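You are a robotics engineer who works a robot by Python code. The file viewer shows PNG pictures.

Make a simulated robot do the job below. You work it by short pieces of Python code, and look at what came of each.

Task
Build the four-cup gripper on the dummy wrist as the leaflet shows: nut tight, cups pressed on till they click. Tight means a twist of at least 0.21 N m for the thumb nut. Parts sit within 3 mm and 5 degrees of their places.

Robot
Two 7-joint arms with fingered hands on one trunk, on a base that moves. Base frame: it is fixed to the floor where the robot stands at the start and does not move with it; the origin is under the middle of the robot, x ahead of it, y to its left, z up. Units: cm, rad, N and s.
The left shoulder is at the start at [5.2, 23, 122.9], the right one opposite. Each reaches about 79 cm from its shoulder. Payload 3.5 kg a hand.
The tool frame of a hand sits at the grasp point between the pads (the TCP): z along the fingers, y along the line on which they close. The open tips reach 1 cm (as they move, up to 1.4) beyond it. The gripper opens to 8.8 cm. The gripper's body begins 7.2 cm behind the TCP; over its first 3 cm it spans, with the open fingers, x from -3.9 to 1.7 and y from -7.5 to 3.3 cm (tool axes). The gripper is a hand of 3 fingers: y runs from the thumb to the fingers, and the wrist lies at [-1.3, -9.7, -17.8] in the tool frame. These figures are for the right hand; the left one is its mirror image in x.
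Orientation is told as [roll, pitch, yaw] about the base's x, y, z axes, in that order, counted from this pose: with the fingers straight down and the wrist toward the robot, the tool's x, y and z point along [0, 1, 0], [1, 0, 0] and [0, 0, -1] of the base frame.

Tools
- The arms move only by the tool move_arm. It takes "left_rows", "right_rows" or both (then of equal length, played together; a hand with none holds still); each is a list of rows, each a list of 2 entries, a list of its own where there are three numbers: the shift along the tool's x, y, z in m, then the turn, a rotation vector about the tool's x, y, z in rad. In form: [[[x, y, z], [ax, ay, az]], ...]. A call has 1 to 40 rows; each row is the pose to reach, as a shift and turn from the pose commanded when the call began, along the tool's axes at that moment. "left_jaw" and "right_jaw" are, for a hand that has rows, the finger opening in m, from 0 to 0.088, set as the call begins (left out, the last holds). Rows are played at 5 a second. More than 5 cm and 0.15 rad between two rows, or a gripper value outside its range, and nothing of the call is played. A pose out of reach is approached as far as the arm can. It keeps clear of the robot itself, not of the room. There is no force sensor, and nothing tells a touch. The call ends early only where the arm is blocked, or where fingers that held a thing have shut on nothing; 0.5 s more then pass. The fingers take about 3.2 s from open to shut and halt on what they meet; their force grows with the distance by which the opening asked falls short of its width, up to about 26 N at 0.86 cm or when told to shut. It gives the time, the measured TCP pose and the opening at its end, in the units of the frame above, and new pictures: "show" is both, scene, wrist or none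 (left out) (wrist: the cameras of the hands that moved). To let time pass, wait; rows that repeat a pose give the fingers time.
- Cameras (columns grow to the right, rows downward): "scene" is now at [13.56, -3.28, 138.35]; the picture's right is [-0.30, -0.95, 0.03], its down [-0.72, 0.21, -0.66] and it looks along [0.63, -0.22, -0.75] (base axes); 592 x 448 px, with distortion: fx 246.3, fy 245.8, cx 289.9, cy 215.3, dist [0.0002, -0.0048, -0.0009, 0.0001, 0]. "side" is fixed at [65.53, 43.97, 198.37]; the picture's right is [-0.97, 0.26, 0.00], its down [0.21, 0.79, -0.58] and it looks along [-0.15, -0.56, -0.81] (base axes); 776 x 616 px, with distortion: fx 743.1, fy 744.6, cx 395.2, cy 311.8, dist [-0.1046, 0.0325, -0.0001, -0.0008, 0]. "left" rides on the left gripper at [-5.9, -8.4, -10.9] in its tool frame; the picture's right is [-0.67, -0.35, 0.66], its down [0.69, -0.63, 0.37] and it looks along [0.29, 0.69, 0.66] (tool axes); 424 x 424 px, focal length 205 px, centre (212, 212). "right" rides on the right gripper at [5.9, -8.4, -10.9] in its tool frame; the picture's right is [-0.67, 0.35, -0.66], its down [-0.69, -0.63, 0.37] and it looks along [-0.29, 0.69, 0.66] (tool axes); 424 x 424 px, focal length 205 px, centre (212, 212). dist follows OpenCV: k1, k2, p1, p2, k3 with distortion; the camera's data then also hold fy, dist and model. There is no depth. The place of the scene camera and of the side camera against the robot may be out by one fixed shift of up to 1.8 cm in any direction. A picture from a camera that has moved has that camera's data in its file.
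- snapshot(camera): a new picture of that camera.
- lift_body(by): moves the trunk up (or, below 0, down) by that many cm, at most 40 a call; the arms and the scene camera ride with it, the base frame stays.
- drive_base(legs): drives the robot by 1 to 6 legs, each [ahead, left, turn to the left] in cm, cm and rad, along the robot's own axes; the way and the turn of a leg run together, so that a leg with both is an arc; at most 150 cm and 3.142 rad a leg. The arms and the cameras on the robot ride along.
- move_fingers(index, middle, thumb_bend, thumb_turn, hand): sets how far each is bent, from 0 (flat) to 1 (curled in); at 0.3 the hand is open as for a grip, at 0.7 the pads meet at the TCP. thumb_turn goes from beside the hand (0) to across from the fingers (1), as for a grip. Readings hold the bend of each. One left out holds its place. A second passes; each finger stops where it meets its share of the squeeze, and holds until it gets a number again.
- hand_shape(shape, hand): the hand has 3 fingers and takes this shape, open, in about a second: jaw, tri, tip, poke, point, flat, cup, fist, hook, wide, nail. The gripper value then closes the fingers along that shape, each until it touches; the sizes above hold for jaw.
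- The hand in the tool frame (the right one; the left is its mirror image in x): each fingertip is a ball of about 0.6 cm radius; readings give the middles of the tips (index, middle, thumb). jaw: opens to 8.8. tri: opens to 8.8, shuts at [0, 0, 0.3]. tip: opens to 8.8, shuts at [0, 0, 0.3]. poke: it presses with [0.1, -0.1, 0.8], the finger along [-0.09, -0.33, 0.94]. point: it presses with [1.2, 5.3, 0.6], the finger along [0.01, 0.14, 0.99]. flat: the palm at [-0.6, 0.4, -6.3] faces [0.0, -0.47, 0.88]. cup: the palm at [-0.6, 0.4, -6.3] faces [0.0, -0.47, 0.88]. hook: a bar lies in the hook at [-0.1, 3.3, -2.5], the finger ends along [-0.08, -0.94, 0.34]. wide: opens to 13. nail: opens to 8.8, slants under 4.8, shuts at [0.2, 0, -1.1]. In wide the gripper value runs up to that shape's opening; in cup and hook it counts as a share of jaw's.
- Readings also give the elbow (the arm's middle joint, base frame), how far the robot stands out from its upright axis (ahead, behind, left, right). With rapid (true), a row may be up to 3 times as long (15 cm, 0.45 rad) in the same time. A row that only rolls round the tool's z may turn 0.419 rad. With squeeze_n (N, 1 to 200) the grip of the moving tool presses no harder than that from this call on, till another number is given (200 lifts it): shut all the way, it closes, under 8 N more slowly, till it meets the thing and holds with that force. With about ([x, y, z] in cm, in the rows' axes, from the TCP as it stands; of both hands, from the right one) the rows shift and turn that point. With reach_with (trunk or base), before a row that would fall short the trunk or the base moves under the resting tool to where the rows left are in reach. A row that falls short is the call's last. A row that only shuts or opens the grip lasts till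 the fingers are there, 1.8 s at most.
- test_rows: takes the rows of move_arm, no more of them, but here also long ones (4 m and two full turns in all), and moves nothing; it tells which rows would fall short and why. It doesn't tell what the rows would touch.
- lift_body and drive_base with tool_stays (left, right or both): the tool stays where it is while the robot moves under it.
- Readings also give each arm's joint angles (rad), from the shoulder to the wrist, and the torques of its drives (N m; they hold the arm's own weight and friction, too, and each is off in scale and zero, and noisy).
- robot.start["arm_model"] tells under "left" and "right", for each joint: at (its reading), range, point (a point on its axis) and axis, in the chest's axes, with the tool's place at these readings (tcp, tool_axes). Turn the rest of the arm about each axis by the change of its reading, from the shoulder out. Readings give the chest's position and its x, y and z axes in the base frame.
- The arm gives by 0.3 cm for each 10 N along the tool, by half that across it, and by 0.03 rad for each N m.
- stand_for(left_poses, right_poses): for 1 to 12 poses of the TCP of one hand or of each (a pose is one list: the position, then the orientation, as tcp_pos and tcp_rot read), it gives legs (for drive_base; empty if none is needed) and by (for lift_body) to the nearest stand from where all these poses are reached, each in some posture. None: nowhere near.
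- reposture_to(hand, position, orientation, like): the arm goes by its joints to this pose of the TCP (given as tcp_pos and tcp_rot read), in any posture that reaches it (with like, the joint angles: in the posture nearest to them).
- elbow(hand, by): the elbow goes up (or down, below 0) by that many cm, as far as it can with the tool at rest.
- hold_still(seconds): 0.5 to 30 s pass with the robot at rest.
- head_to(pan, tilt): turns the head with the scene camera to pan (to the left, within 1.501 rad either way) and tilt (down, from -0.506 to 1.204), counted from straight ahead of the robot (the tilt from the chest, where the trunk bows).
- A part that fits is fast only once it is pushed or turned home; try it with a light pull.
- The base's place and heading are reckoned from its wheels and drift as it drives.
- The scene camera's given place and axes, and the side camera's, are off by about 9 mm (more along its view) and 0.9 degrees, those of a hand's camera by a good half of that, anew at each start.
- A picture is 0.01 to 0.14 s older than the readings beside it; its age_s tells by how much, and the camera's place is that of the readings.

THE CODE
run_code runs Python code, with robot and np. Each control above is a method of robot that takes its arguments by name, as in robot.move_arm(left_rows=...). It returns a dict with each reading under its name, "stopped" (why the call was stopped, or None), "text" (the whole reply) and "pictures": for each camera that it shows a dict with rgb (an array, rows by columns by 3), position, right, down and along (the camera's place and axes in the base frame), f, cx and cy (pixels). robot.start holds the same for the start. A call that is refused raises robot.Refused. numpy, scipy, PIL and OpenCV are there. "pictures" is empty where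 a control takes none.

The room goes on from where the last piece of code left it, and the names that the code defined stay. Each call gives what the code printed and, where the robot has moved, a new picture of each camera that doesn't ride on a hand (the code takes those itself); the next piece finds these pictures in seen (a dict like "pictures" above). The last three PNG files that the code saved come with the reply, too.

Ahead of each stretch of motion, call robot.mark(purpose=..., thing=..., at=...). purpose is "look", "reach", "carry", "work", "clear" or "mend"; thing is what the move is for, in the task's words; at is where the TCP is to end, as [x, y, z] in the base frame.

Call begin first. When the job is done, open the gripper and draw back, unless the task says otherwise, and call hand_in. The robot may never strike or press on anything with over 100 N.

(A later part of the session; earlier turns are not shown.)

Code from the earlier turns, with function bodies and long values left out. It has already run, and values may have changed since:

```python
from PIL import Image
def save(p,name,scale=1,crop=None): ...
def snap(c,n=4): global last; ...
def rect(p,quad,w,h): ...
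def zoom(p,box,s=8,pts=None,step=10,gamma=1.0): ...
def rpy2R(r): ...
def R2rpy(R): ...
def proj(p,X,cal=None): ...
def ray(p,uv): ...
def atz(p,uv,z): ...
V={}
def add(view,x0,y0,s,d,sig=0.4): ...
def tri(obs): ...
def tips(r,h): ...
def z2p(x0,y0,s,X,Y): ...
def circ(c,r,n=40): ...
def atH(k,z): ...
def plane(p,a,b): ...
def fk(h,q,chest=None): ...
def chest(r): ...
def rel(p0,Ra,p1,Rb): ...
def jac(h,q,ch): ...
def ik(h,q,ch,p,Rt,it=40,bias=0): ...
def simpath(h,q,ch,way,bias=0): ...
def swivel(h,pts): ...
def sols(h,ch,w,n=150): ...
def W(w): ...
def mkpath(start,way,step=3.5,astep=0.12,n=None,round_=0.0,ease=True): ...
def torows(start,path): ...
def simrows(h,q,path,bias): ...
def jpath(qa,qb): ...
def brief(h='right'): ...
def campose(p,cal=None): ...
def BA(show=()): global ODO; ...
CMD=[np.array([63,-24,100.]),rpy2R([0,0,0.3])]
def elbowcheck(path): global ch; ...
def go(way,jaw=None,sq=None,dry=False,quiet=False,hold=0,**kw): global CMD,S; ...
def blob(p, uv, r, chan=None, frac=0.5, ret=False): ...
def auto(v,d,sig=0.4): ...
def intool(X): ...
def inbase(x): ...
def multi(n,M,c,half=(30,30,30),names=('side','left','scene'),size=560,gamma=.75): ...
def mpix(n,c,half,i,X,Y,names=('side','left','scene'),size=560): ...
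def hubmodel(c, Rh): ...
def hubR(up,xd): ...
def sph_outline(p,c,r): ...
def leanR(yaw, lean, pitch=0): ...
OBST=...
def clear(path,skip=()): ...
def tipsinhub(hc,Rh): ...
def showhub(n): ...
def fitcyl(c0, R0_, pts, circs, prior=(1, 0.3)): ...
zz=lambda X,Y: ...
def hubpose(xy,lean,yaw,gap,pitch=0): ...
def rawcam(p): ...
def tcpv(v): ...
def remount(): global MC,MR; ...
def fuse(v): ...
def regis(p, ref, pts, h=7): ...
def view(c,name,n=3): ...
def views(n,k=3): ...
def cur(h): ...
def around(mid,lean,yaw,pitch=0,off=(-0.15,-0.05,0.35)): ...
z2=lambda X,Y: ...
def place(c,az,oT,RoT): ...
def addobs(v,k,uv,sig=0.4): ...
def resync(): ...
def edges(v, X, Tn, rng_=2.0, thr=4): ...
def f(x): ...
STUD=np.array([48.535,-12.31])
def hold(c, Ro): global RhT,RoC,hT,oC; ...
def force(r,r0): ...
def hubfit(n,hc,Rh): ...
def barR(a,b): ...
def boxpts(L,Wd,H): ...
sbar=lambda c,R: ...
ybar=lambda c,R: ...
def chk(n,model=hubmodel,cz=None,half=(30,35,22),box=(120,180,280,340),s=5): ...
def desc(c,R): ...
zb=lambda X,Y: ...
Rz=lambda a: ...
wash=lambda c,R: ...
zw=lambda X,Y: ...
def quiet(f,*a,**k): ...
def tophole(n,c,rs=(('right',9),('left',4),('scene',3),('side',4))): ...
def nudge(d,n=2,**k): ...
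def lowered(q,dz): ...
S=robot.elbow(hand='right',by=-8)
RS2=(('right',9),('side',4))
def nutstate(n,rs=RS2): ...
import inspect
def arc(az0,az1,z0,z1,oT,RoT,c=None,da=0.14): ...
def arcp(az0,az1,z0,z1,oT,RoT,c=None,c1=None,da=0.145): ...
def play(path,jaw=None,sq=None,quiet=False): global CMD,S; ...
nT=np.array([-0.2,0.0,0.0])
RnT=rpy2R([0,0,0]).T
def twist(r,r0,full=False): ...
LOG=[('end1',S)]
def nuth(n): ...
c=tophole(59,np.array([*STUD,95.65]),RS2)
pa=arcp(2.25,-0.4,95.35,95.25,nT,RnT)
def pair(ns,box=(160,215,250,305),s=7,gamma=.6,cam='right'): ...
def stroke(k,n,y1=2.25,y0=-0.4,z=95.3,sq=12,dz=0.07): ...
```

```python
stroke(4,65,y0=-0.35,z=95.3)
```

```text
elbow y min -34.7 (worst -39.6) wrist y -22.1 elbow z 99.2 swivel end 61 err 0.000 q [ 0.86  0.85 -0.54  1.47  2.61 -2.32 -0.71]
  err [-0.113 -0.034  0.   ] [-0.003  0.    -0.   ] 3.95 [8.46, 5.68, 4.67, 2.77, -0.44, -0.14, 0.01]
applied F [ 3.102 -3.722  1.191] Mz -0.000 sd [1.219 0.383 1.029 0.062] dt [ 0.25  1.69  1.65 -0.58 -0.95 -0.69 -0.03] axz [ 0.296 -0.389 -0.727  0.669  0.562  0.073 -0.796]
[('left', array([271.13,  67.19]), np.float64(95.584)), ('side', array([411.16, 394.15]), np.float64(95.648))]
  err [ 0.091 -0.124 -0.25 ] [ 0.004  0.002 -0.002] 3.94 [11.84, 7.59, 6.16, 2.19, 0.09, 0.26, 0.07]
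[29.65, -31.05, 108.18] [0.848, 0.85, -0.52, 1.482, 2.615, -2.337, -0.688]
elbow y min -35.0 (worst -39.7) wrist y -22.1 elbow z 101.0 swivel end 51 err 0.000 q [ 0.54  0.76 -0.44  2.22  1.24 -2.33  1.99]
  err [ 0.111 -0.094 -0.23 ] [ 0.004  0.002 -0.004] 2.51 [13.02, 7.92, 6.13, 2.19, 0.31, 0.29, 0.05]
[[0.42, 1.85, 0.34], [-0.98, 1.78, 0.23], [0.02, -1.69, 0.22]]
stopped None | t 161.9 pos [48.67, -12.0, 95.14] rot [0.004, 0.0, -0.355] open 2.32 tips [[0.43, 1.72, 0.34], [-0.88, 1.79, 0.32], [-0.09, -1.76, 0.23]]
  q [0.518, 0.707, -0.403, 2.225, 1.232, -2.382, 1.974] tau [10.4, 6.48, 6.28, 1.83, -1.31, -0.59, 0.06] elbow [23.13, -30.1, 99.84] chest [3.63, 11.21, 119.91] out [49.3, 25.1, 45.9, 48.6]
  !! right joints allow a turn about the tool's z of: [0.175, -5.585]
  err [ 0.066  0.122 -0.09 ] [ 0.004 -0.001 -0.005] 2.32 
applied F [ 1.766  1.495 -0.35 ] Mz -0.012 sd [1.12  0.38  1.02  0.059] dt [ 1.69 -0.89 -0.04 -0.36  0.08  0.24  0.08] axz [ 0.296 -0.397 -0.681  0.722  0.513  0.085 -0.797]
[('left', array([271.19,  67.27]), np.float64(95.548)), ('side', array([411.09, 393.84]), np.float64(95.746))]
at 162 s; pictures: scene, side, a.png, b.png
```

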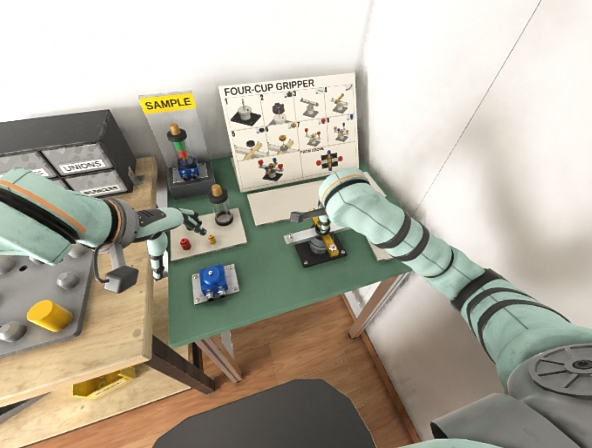

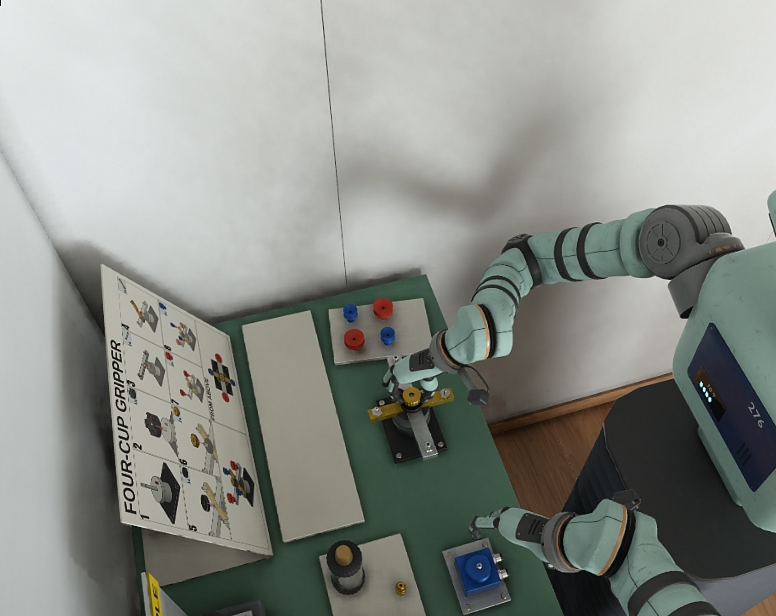

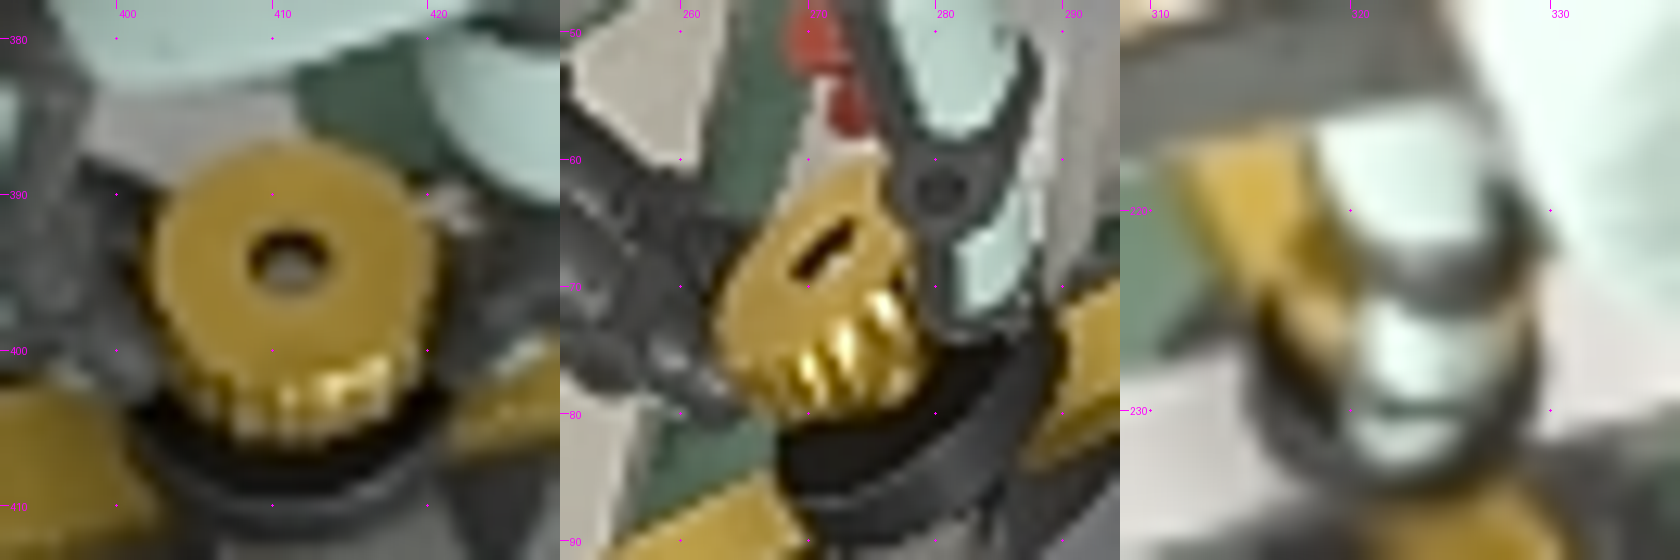

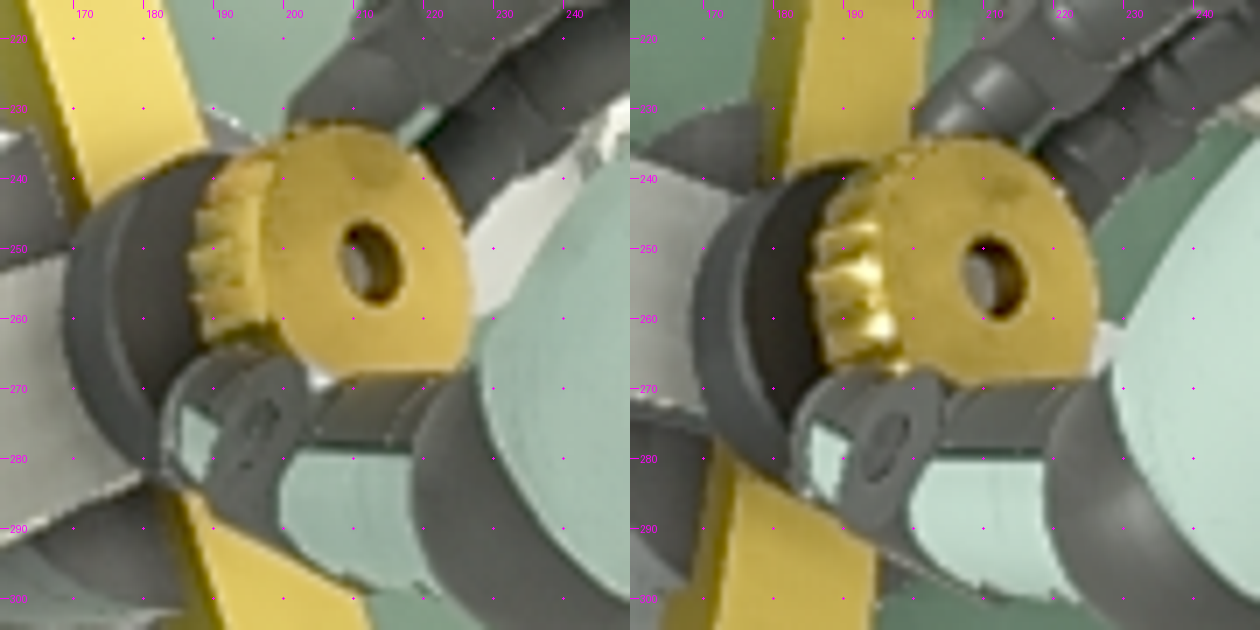

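```python
from scipy.ndimage import map_coordinates
def topedge(n,v='left',r=1.45,angs=None):
    # height of the nut top from its far rim
    p=V[v+str(n)];rgb=p['rgb'].astype(float);g=rgb[:,:,0]-rgb[:,:,2]
    out=[]
    d=np.array(STUD)-np.array(p['position'])[:2];a0=np.arctan2(d[1],d[0])
    zs=np.arange(95.0,96.3,.02)
    for a in a0+(np.linspace(0.0,0.9,10) if v=='left' else np.linspace(0,.7,10)):
        uv=proj(p,np.c_[0*zs+STUD[0]+r*np.cos(a),0*zs+STUD[1]+r*np.sin(a),zs]);s=map_coordinates(g,[uv[:,1],uv[:,0]],order=1)
        lo,hi=s[-4:].mean(),s[:4].mean();out.append(zs[0]+.02*np.clip((s-lo)/(hi-lo),0,1).sum())
    return round(float(np.median(out)),3)
stroke(5,68,y0=-0.3,z=95.25)
for n in(57,58,61,62,64,65,67,68,70):print(n,topedge(n),topedge(n,'side'))
```

```text
elbow y min -35.1 (worst -39.6) wrist y -22.1 elbow z 100.2 swivel end 62 err 0.000 q [ 0.87  0.86 -0.55  1.46  2.61 -2.31 -0.72]
  err [-0.114 -0.038  0.03 ] [ 0.002  0.    -0.001] 4.01 [8.49, 5.96, 5.01, 2.6, -0.43, -0.11, 0.02]
applied F [ 4.216 -2.227  1.233] Mz -0.014 sd [1.12  0.38  1.02  0.059] dt [ 1.91  0.52  1.27 -0.77 -0.88 -0.48  0.04] axz [ 0.296 -0.397 -0.681  0.722  0.513  0.085 -0.797]
[('left', array([271.17,  67.45]), np.float64(95.547)), ('side', array([411.15, 394.02]), np.float64(95.688))]
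  err [ 0.151 -0.074 -0.07 ] [ 0.    -0.002  0.002] 4.01 [11.78, 8.16, 6.32, 2.12, 0.1, 0.27, 0.07]
[29.57, -31.56, 108.27] [0.857, 0.866, -0.543, 1.489, 2.608, -2.306, -0.712]
elbow y min -35.7 (worst -39.7) wrist y -22.1 elbow z 102.1 swivel end 55 err 0.000 q [ 0.55  0.81 -0.47  2.22  1.23 -2.24  1.93]
  err [ 0.161 -0.084 -0.03 ] [ 0.    -0.002  0.   ] 2.55 [12.7, 7.69, 6.23, 1.53, 0.06, 0.14, 0.03]
[[0.59, 1.85, 0.37], [-0.89, 2.02, 0.27], [-0.02, -1.65, 0.19]]
stopped None | t 172.5 pos [48.44, -12.02, 95.23] rot [0.004, 0.003, -0.306] open 2.42 tips [[0.61, 1.71, 0.27], [-0.91, 1.87, 0.25], [-0.12, -1.8, 0.21]]
  q [0.527, 0.761, -0.428, 2.229, 1.229, -2.295, 1.922] tau [9.9, 7.18, 6.47, 1.34, -1.39, -0.69, 0.0] elbow [22.97, -31.13, 100.96] chest [3.68, 11.18, 120.14] out [49.4, 25.1, 45.9, 49.8]
  !! right joints allow a turn about the tool's z of: [0.175, -5.585]
  err [-0.154  0.099  0.05 ] [ 0.005  0.002 -0.006] 2.42 
applied F [ 0.835 -0.808 -1.074] Mz 0.056 sd [1.057 0.379 1.02  0.057] dt [-0.5   0.7   0.19 -0.49 -0.08 -0.1  -0.06] axz [ 0.295 -0.406 -0.643  0.759  0.472  0.091 -0.798]
[('left', array([271.28,  67.49]), np.float64(95.505)), ('side', array([411.06, 393.82]), np.float64(95.75))]
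57 95.66 95.633
58 95.701 95.634
61 95.644 95.602
62 95.656 95.607
64 95.579 95.582
65 95.611 95.572
67 95.549 95.546
68 95.551 95.535
70 95.492 95.534
at 172 s; pictures: scene, side, a.png, b.png
```

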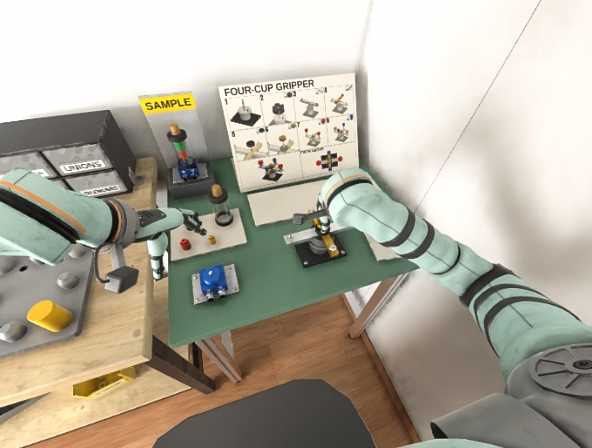

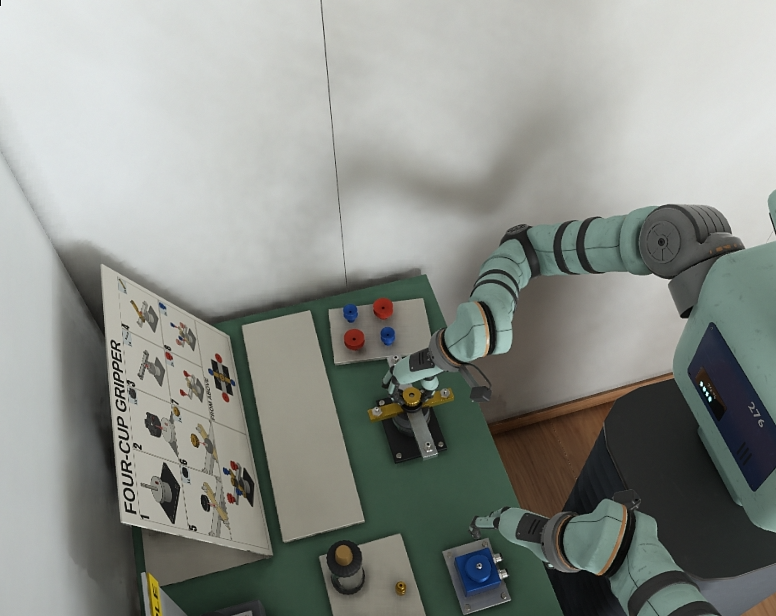

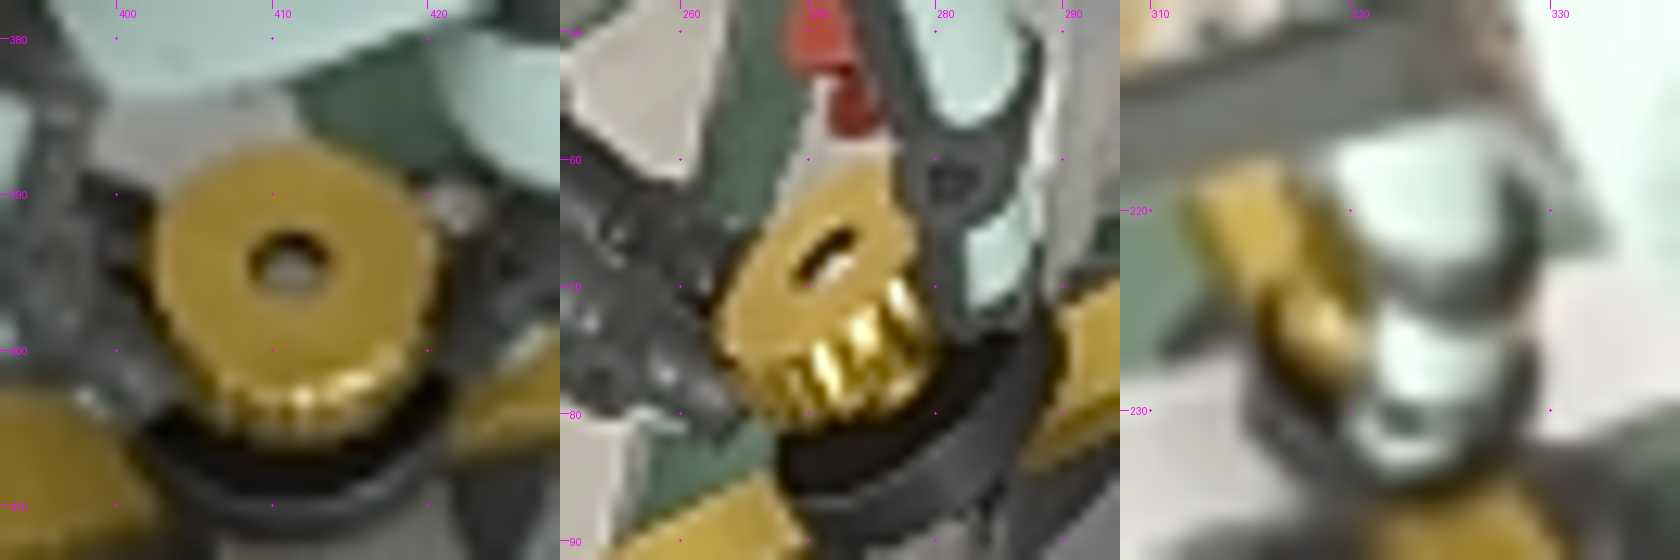

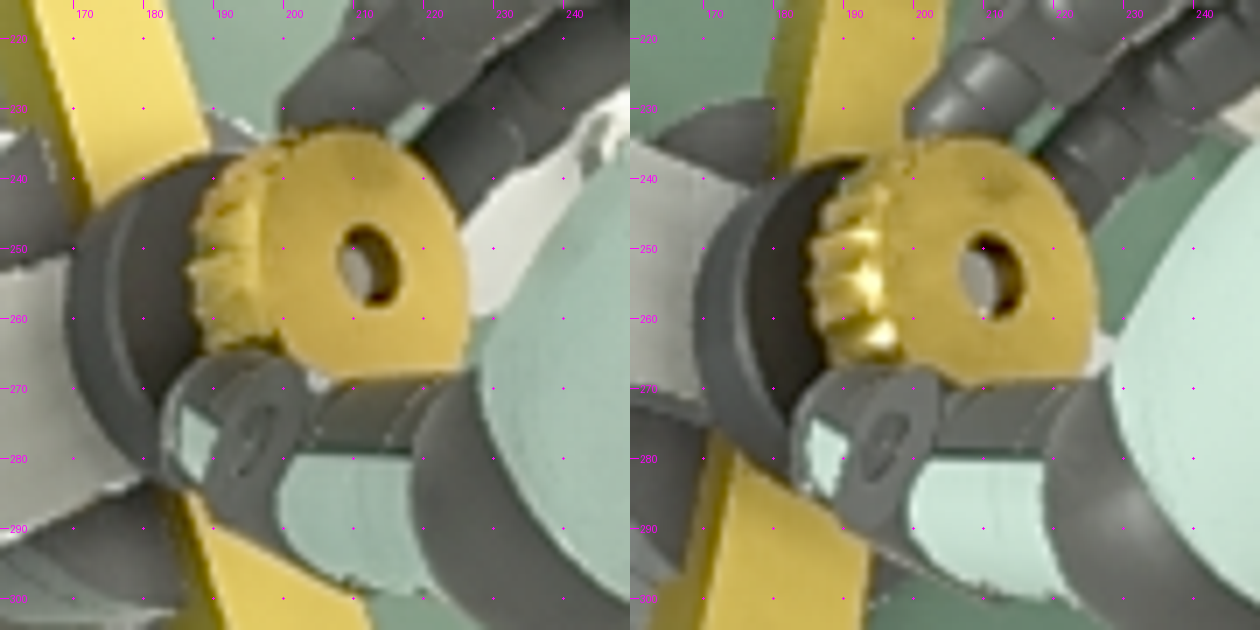

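```python
stroke(6,71,y0=-0.3,z=95.22,sq=14)
for n in(70,71,73):print(n,topedge(n),topedge(n,'side'))
```

```text
elbow y min -35.7 (worst -39.6) wrist y -22.1 elbow z 101.3 swivel end 63 err 0.000 q [ 0.87  0.87 -0.57  1.46  2.6  -2.28 -0.75]
  err [-0.124  0.069  0.04 ] [ 0.     0.004 -0.003] 3.99 [8.57, 6.06, 5.21, 2.38, -0.45, -0.11, 0.03]
applied F [ 4.286 -2.968  0.549] Mz 0.037 sd [1.057 0.379 1.02  0.057] dt [ 1.33  1.12  1.26 -1.04 -0.94 -0.58 -0.03] axz [ 0.295 -0.406 -0.643  0.759  0.472  0.091 -0.798]
[('left', array([271.26,  67.64]), np.float64(95.53)), ('side', array([411.08, 393.89]), np.float64(95.729))]
  err [ 0.011 -0.174 -0.05 ] [ 0.003 -0.005 -0.005] 3.94 [12.55, 7.54, 6.07, 1.78, 0.22, 0.17, 0.01]
[29.88, -31.37, 108.55] [0.859, 0.871, -0.55, 1.487, 2.601, -2.288, -0.726]
elbow y min -36.0 (worst -39.6) wrist y -22.1 elbow z 102.8 swivel end 57 err 0.000 q [ 0.57  0.84 -0.49  2.22  1.24 -2.21  1.94]
  err [-0.019 -0.224 -0.09 ] [ 0.002 -0.004 -0.005] 2.64 [12.51, 7.87, 6.64, 2.0, 0.23, 0.36, 0.02]
[[0.54, 1.79, 0.32], [-1.02, 1.85, 0.29], [0.06, -1.74, 0.21]]
stopped None | t 183.3 pos [48.58, -12.11, 95.03] rot [0.003, -0.001, -0.299] open 2.35 tips [[0.61, 1.63, 0.35], [-0.9, 1.69, 0.33], [0.0, -1.73, 0.15]]
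  q [0.538, 0.787, -0.449, 2.229, 1.227, -2.264, 1.925] tau [10.69, 7.57, 7.21, 1.61, -1.73, -0.93, 0.08] elbow [23.12, -31.52, 101.69] chest [3.66, 11.05, 120.11] out [49.3, 25.1, 45.9, 50.3]
  !! right joints allow a turn about the tool's z of: [0.349, -5.585]
  err [-0.014  0.009 -0.12 ] [ 0.003 -0.002  0.001] 2.35 
applied F [-0.35  -0.915  2.503] Mz -0.116 sd [1.037 0.382 1.02  0.058] dt [ 0.79  0.39  0.74  0.27 -0.34 -0.24  0.08] axz [ 0.295 -0.415 -0.622  0.778  0.448  0.093 -0.797]
[('left', array([271.39,  67.71]), np.float64(95.467)), ('side', array([410.92, 393.75]), np.float64(95.773))]
70 95.492 95.534
71 95.513 95.528
73 95.451 95.525
at 183 s; pictures: scene, side, a.png, b.png
```

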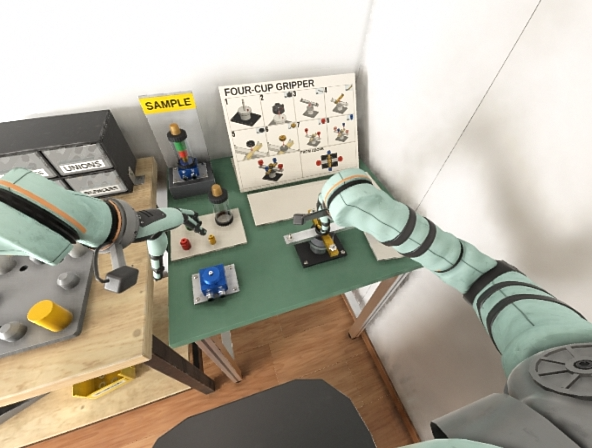

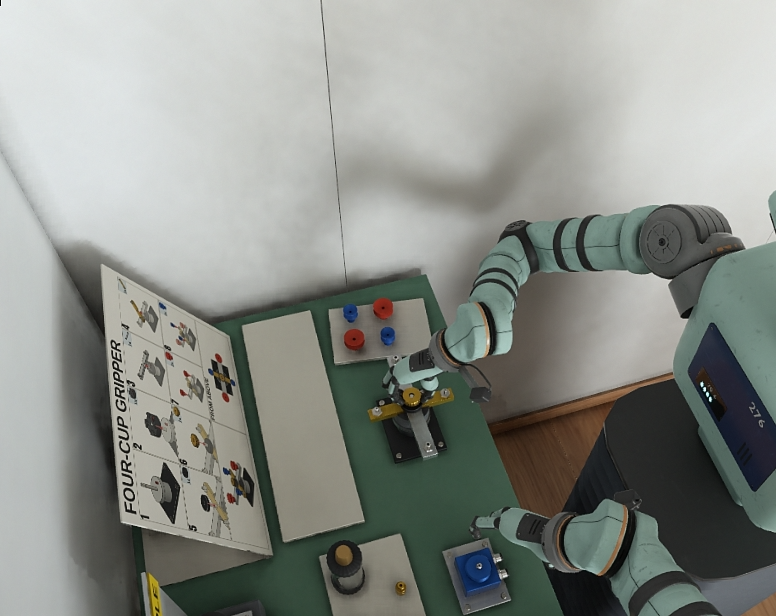

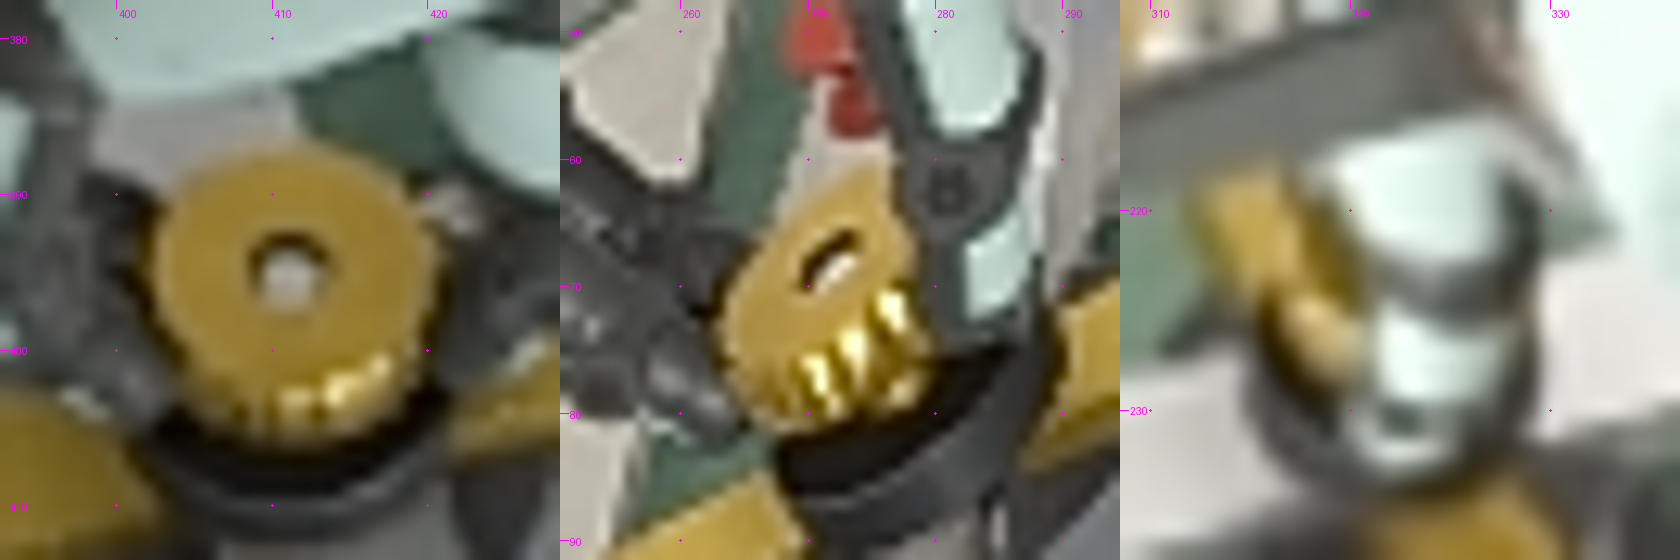

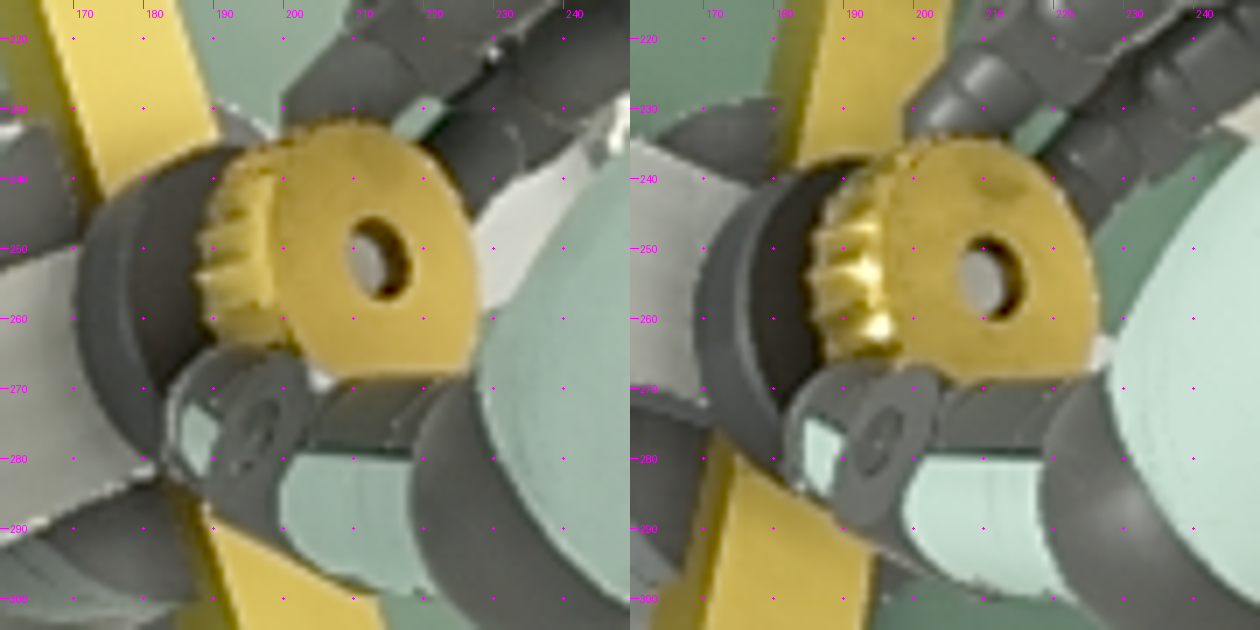

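```python
stroke(7,74,y0=-0.3,z=95.18,sq=14)
for n in(71,73,74,76):print(n,topedge(n),topedge(n,'side'))
```

```text
elbow y min -36.1 (worst -39.7) wrist y -22.1 elbow z 101.8 swivel end 64 err 0.000 q [ 0.88  0.88 -0.59  1.46  2.6  -2.26 -0.76]
  err [ 0.056 -0.101 -0.12 ] [ 0.003 -0.002  0.001] 4.02 [8.65, 6.21, 5.31, 2.32, -0.47, -0.07, 0.01]
applied F [ 3.294 -3.979  3.263] Mz -0.116 sd [1.037 0.382 1.02  0.058] dt [ 2.04  1.36  1.9  -0.71 -1.26 -0.86  0.07] axz [ 0.295 -0.415 -0.622  0.778  0.448  0.093 -0.797]
[('left', array([271.6,  67.7]), np.float64(95.492)), ('side', array([410.96, 393.72]), np.float64(95.781))]
  err [0.011 0.016 0.03 ] [ 0.004 -0.    -0.004] 4.03 [12.55, 8.22, 6.16, 2.05, 0.15, 0.27, 0.07]
[29.36, -31.72, 108.91] [0.867, 0.883, -0.569, 1.492, 2.604, -2.267, -0.737]
elbow y min -36.4 (worst -39.7) wrist y -22.1 elbow z 103.3 swivel end 58 err 0.000 q [ 0.58  0.86 -0.52  2.22  1.23 -2.2   1.96]
  err [-0.009 -0.004  0.03 ] [ 0.004 -0.    -0.006] 2.26 [12.17, 7.93, 6.37, 2.01, 0.21, 0.33, 0.01]
[[0.5, 1.72, 0.35], [-1.07, 1.79, 0.31], [0.04, -1.65, 0.2]]
stopped None | t 194.3 pos [48.64, -12.09, 95.07] rot [0.0, 0.004, -0.301] open 2.25 tips [[0.56, 1.66, 0.27], [-0.86, 1.7, 0.28], [-0.03, -1.87, 0.22]]
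  q [0.567, 0.833, -0.489, 2.229, 1.244, -2.236, 1.955] tau [8.74, 7.08, 6.71, 0.88, -1.26, -0.59, 0.03] elbow [23.79, -32.72, 102.65] chest [3.67, 11.11, 119.98] out [49.4, 25.1, 45.9, 51.1]
  !! right joints allow a turn about the tool's z of: [0.349, -5.585]
  err [ 0.046  0.029 -0.04 ] [ 0.001  0.004 -0.001] 2.25 
applied F [ 0.571  1.107 -4.046] Mz 0.070 sd [1.011 0.392 1.022 0.058] dt [-1.95 -0.49 -0.5  -0.73  0.47  0.34 -0.05] axz [ 0.295 -0.439 -0.581  0.811  0.407  0.085 -0.798]
[('left', array([271.51,  67.76]), np.float64(95.464)), ('side', array([411.14, 393.93]), np.float64(95.717))]
71 95.513 95.528
73 95.451 95.525
74 95.462 95.503
76 95.421 95.515
at 194 s; pictures: scene, side, a.png, b.png
```

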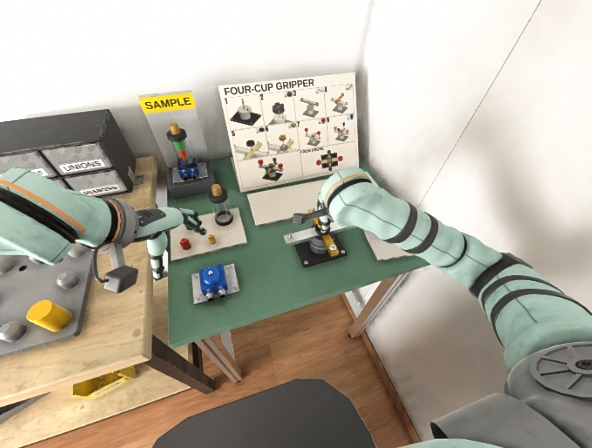

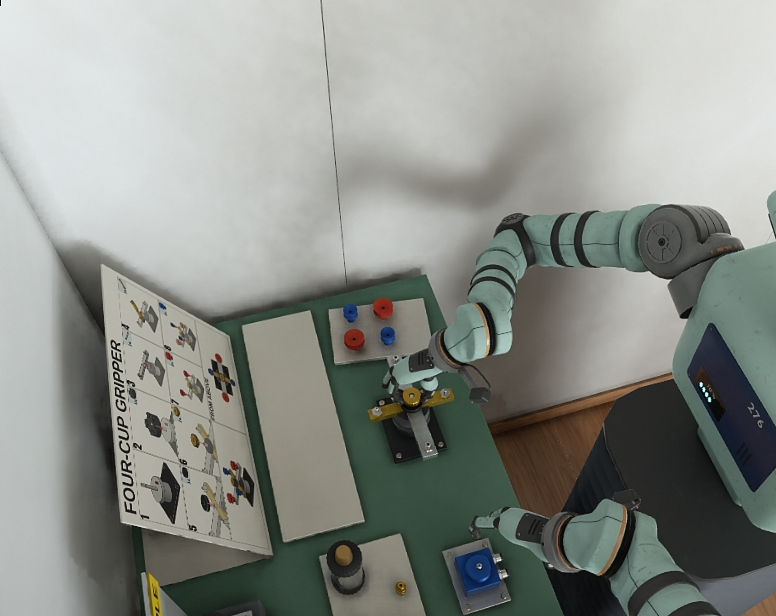

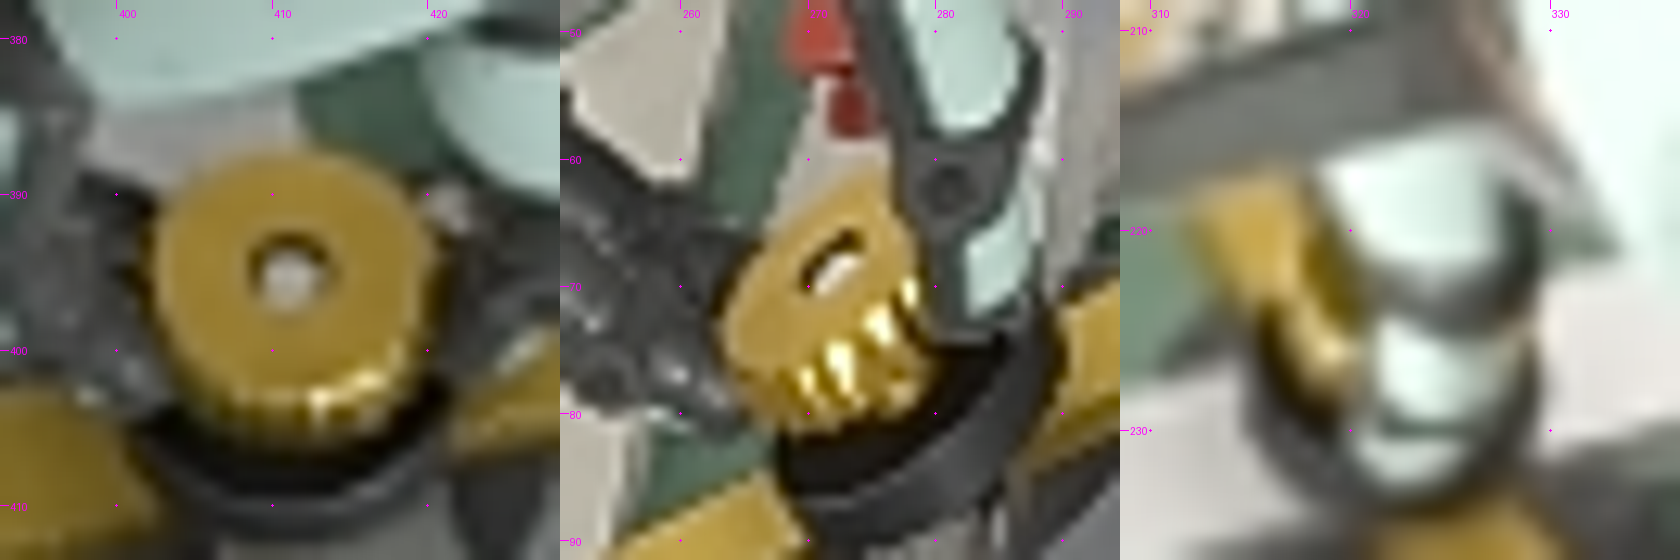

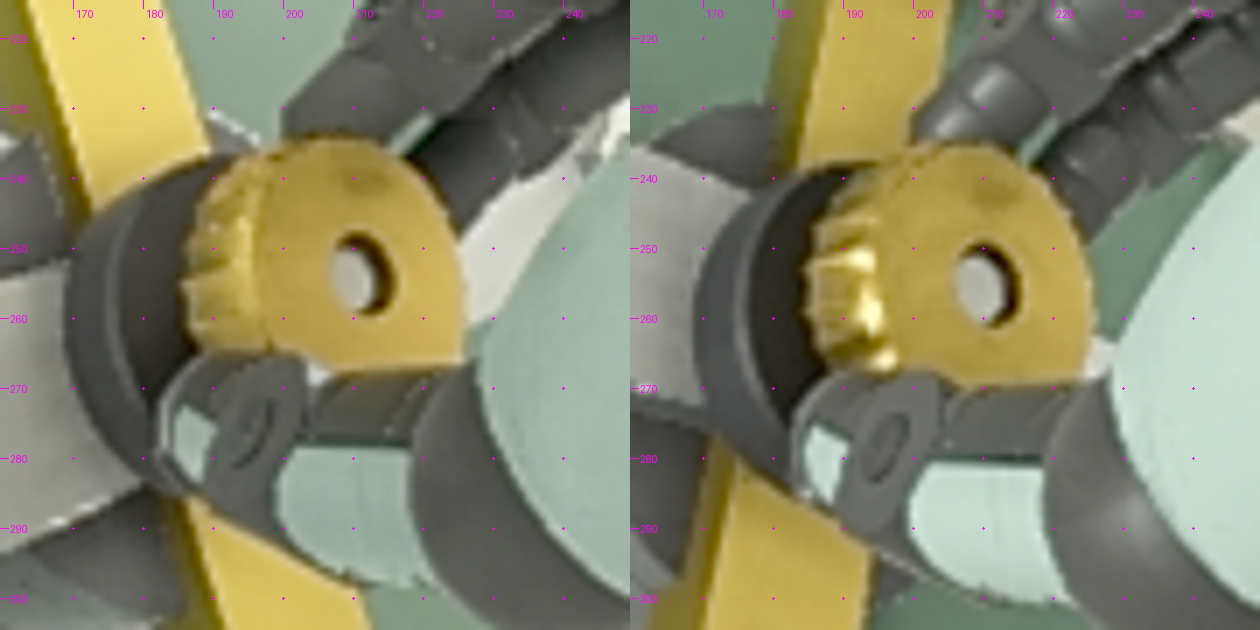

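```python
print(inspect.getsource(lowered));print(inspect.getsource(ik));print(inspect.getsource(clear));print(OBST)
ch=chest(S);q=np.array(S['right_joint angles'])
for dz in (0,5,8,10):
    q1=lowered(q,dz) if dz else q
    print('lowered',dz,np.round(q1,2))
    simpath('right',q1,ch,[[48.5,-12.3,95,2.25],[48.5,-12.3,95,-0.3],[50,-18,100,-0.2],[54.14,-29.72,88,0],[48.9,-20.5,98,0],[47.53,-35.02,88,0],[48.15,-4.15,98,0.3],[48.19,-29.04,88,0.2],[42.9,-12.5,98,0.6],[53.46,-35.67,88,0],[54.2,-12.1,98,0]])
```

```text
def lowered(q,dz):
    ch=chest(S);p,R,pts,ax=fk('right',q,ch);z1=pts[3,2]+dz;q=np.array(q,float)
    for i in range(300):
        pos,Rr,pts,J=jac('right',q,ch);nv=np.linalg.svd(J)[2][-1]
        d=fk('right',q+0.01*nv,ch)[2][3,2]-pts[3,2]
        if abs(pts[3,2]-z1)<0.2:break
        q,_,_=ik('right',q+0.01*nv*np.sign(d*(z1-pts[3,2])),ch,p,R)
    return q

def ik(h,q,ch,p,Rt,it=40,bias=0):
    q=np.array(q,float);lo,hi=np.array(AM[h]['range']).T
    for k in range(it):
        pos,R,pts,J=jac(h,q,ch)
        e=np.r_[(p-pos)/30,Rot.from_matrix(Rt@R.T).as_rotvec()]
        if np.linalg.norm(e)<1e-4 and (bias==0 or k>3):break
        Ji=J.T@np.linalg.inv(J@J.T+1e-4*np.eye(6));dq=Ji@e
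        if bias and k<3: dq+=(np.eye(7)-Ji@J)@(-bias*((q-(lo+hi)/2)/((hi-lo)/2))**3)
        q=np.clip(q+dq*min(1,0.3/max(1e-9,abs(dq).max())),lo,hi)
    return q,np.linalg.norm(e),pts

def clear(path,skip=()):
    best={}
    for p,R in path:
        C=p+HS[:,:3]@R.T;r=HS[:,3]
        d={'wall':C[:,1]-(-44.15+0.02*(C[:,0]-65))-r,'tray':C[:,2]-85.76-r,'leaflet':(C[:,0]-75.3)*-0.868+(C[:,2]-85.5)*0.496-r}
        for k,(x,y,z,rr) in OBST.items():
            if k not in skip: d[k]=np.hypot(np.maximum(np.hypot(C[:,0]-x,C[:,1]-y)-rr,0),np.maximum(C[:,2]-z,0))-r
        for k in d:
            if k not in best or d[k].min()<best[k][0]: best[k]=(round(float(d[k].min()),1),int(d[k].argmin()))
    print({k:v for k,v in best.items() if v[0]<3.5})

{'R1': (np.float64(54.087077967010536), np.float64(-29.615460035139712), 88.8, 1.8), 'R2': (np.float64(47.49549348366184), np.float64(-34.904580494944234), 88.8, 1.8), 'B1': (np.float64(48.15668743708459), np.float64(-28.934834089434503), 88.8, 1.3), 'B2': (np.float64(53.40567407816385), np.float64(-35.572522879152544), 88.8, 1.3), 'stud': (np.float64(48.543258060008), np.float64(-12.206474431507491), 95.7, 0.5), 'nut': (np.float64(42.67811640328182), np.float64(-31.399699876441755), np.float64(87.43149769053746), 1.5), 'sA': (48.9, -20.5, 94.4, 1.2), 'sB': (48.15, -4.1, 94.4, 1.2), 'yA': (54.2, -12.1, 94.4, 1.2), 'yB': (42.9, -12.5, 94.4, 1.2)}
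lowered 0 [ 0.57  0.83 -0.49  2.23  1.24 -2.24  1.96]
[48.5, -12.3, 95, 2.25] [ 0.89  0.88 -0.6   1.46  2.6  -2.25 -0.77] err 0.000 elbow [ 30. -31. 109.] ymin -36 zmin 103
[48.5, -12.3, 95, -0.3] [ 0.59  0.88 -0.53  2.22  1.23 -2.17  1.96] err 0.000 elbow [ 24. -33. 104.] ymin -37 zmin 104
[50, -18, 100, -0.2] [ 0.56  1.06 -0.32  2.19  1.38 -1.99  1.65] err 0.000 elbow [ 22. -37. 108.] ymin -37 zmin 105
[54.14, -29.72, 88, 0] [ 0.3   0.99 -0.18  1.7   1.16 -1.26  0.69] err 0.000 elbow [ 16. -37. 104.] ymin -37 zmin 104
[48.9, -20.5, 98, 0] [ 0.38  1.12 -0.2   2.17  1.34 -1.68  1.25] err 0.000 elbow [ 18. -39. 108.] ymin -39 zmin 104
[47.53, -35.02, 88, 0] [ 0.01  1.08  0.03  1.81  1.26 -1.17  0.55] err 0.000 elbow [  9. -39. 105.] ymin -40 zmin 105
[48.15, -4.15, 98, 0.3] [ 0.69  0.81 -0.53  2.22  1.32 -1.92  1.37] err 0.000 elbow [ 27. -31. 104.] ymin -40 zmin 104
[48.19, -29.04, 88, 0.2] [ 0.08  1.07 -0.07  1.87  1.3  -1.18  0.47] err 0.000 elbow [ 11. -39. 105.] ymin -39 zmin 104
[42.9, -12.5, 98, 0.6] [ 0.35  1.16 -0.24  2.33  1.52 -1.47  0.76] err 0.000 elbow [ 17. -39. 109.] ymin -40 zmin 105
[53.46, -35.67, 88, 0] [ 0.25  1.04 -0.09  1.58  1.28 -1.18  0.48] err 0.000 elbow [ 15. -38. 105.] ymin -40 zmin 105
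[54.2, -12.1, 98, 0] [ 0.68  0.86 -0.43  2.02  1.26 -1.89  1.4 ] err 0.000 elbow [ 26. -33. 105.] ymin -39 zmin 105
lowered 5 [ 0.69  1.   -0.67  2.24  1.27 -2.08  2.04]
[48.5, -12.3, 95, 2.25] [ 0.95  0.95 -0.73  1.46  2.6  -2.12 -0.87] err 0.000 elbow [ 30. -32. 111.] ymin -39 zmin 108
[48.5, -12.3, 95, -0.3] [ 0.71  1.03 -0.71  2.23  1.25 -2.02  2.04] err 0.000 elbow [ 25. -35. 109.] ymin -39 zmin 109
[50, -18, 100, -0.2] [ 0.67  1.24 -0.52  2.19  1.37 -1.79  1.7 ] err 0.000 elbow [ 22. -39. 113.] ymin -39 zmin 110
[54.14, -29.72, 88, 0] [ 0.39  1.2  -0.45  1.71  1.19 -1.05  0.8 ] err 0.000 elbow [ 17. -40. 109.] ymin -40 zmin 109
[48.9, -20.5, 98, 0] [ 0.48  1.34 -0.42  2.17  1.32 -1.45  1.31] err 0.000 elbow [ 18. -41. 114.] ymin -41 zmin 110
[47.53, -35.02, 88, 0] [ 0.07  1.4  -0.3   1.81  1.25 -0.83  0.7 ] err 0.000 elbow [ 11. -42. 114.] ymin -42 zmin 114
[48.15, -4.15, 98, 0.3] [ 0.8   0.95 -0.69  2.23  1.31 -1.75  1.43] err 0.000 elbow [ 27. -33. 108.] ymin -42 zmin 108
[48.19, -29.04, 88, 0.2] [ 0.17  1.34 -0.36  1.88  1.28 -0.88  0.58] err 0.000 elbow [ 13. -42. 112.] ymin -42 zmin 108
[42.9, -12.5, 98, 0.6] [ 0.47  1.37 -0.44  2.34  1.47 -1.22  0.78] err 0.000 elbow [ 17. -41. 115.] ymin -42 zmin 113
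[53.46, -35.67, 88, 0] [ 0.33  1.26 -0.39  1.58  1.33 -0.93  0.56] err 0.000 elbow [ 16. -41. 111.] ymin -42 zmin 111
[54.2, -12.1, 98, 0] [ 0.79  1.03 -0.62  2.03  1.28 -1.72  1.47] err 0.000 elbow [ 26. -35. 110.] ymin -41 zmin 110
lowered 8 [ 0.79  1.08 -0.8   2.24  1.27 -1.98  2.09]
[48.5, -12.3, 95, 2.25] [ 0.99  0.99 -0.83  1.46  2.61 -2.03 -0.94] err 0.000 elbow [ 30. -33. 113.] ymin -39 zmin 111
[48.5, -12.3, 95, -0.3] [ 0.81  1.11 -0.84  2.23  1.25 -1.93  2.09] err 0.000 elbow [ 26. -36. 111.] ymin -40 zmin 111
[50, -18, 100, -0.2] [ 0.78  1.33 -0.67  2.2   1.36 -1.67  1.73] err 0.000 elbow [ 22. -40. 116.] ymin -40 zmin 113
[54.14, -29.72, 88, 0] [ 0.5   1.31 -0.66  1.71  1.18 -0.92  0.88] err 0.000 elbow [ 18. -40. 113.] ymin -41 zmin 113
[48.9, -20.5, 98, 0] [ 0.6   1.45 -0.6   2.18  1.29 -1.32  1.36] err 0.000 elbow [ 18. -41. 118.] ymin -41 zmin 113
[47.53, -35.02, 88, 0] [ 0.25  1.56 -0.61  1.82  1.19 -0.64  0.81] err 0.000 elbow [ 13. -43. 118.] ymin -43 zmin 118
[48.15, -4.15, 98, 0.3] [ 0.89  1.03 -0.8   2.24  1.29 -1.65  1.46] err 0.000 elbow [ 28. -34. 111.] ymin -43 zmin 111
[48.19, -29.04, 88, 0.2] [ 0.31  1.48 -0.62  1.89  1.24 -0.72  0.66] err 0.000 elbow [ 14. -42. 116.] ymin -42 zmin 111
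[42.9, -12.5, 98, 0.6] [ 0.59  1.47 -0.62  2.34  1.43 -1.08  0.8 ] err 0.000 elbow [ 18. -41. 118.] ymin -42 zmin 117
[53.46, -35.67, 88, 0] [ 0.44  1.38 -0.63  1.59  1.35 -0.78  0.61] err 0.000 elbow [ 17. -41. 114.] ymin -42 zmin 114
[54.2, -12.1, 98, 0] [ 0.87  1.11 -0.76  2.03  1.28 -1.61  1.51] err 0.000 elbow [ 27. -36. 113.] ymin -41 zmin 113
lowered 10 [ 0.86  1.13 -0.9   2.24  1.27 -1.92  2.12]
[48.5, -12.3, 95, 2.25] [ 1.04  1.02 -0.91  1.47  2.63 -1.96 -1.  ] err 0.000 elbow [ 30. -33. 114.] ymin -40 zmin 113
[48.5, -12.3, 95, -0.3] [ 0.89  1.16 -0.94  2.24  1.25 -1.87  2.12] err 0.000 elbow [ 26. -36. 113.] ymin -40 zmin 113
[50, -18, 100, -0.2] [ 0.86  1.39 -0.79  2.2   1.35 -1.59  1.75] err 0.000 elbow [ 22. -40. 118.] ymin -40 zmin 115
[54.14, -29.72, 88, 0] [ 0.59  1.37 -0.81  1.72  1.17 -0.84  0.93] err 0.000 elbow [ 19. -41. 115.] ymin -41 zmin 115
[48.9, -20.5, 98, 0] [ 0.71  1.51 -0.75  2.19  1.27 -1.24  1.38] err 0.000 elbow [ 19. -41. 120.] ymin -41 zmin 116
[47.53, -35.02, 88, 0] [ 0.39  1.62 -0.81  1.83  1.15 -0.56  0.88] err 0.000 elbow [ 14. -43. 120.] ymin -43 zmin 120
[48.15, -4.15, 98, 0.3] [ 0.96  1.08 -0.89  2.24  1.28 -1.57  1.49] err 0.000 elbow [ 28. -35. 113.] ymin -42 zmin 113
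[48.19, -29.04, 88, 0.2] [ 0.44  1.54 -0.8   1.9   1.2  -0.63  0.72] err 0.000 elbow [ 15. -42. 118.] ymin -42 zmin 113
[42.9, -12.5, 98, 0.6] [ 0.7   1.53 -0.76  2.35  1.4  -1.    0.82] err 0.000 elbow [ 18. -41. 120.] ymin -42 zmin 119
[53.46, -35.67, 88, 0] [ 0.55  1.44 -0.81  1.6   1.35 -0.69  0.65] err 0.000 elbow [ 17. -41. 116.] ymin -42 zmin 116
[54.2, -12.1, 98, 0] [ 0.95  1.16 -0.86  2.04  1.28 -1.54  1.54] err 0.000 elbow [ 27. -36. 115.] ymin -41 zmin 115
at 194 s; pictures: none, as the robot has not moved
```

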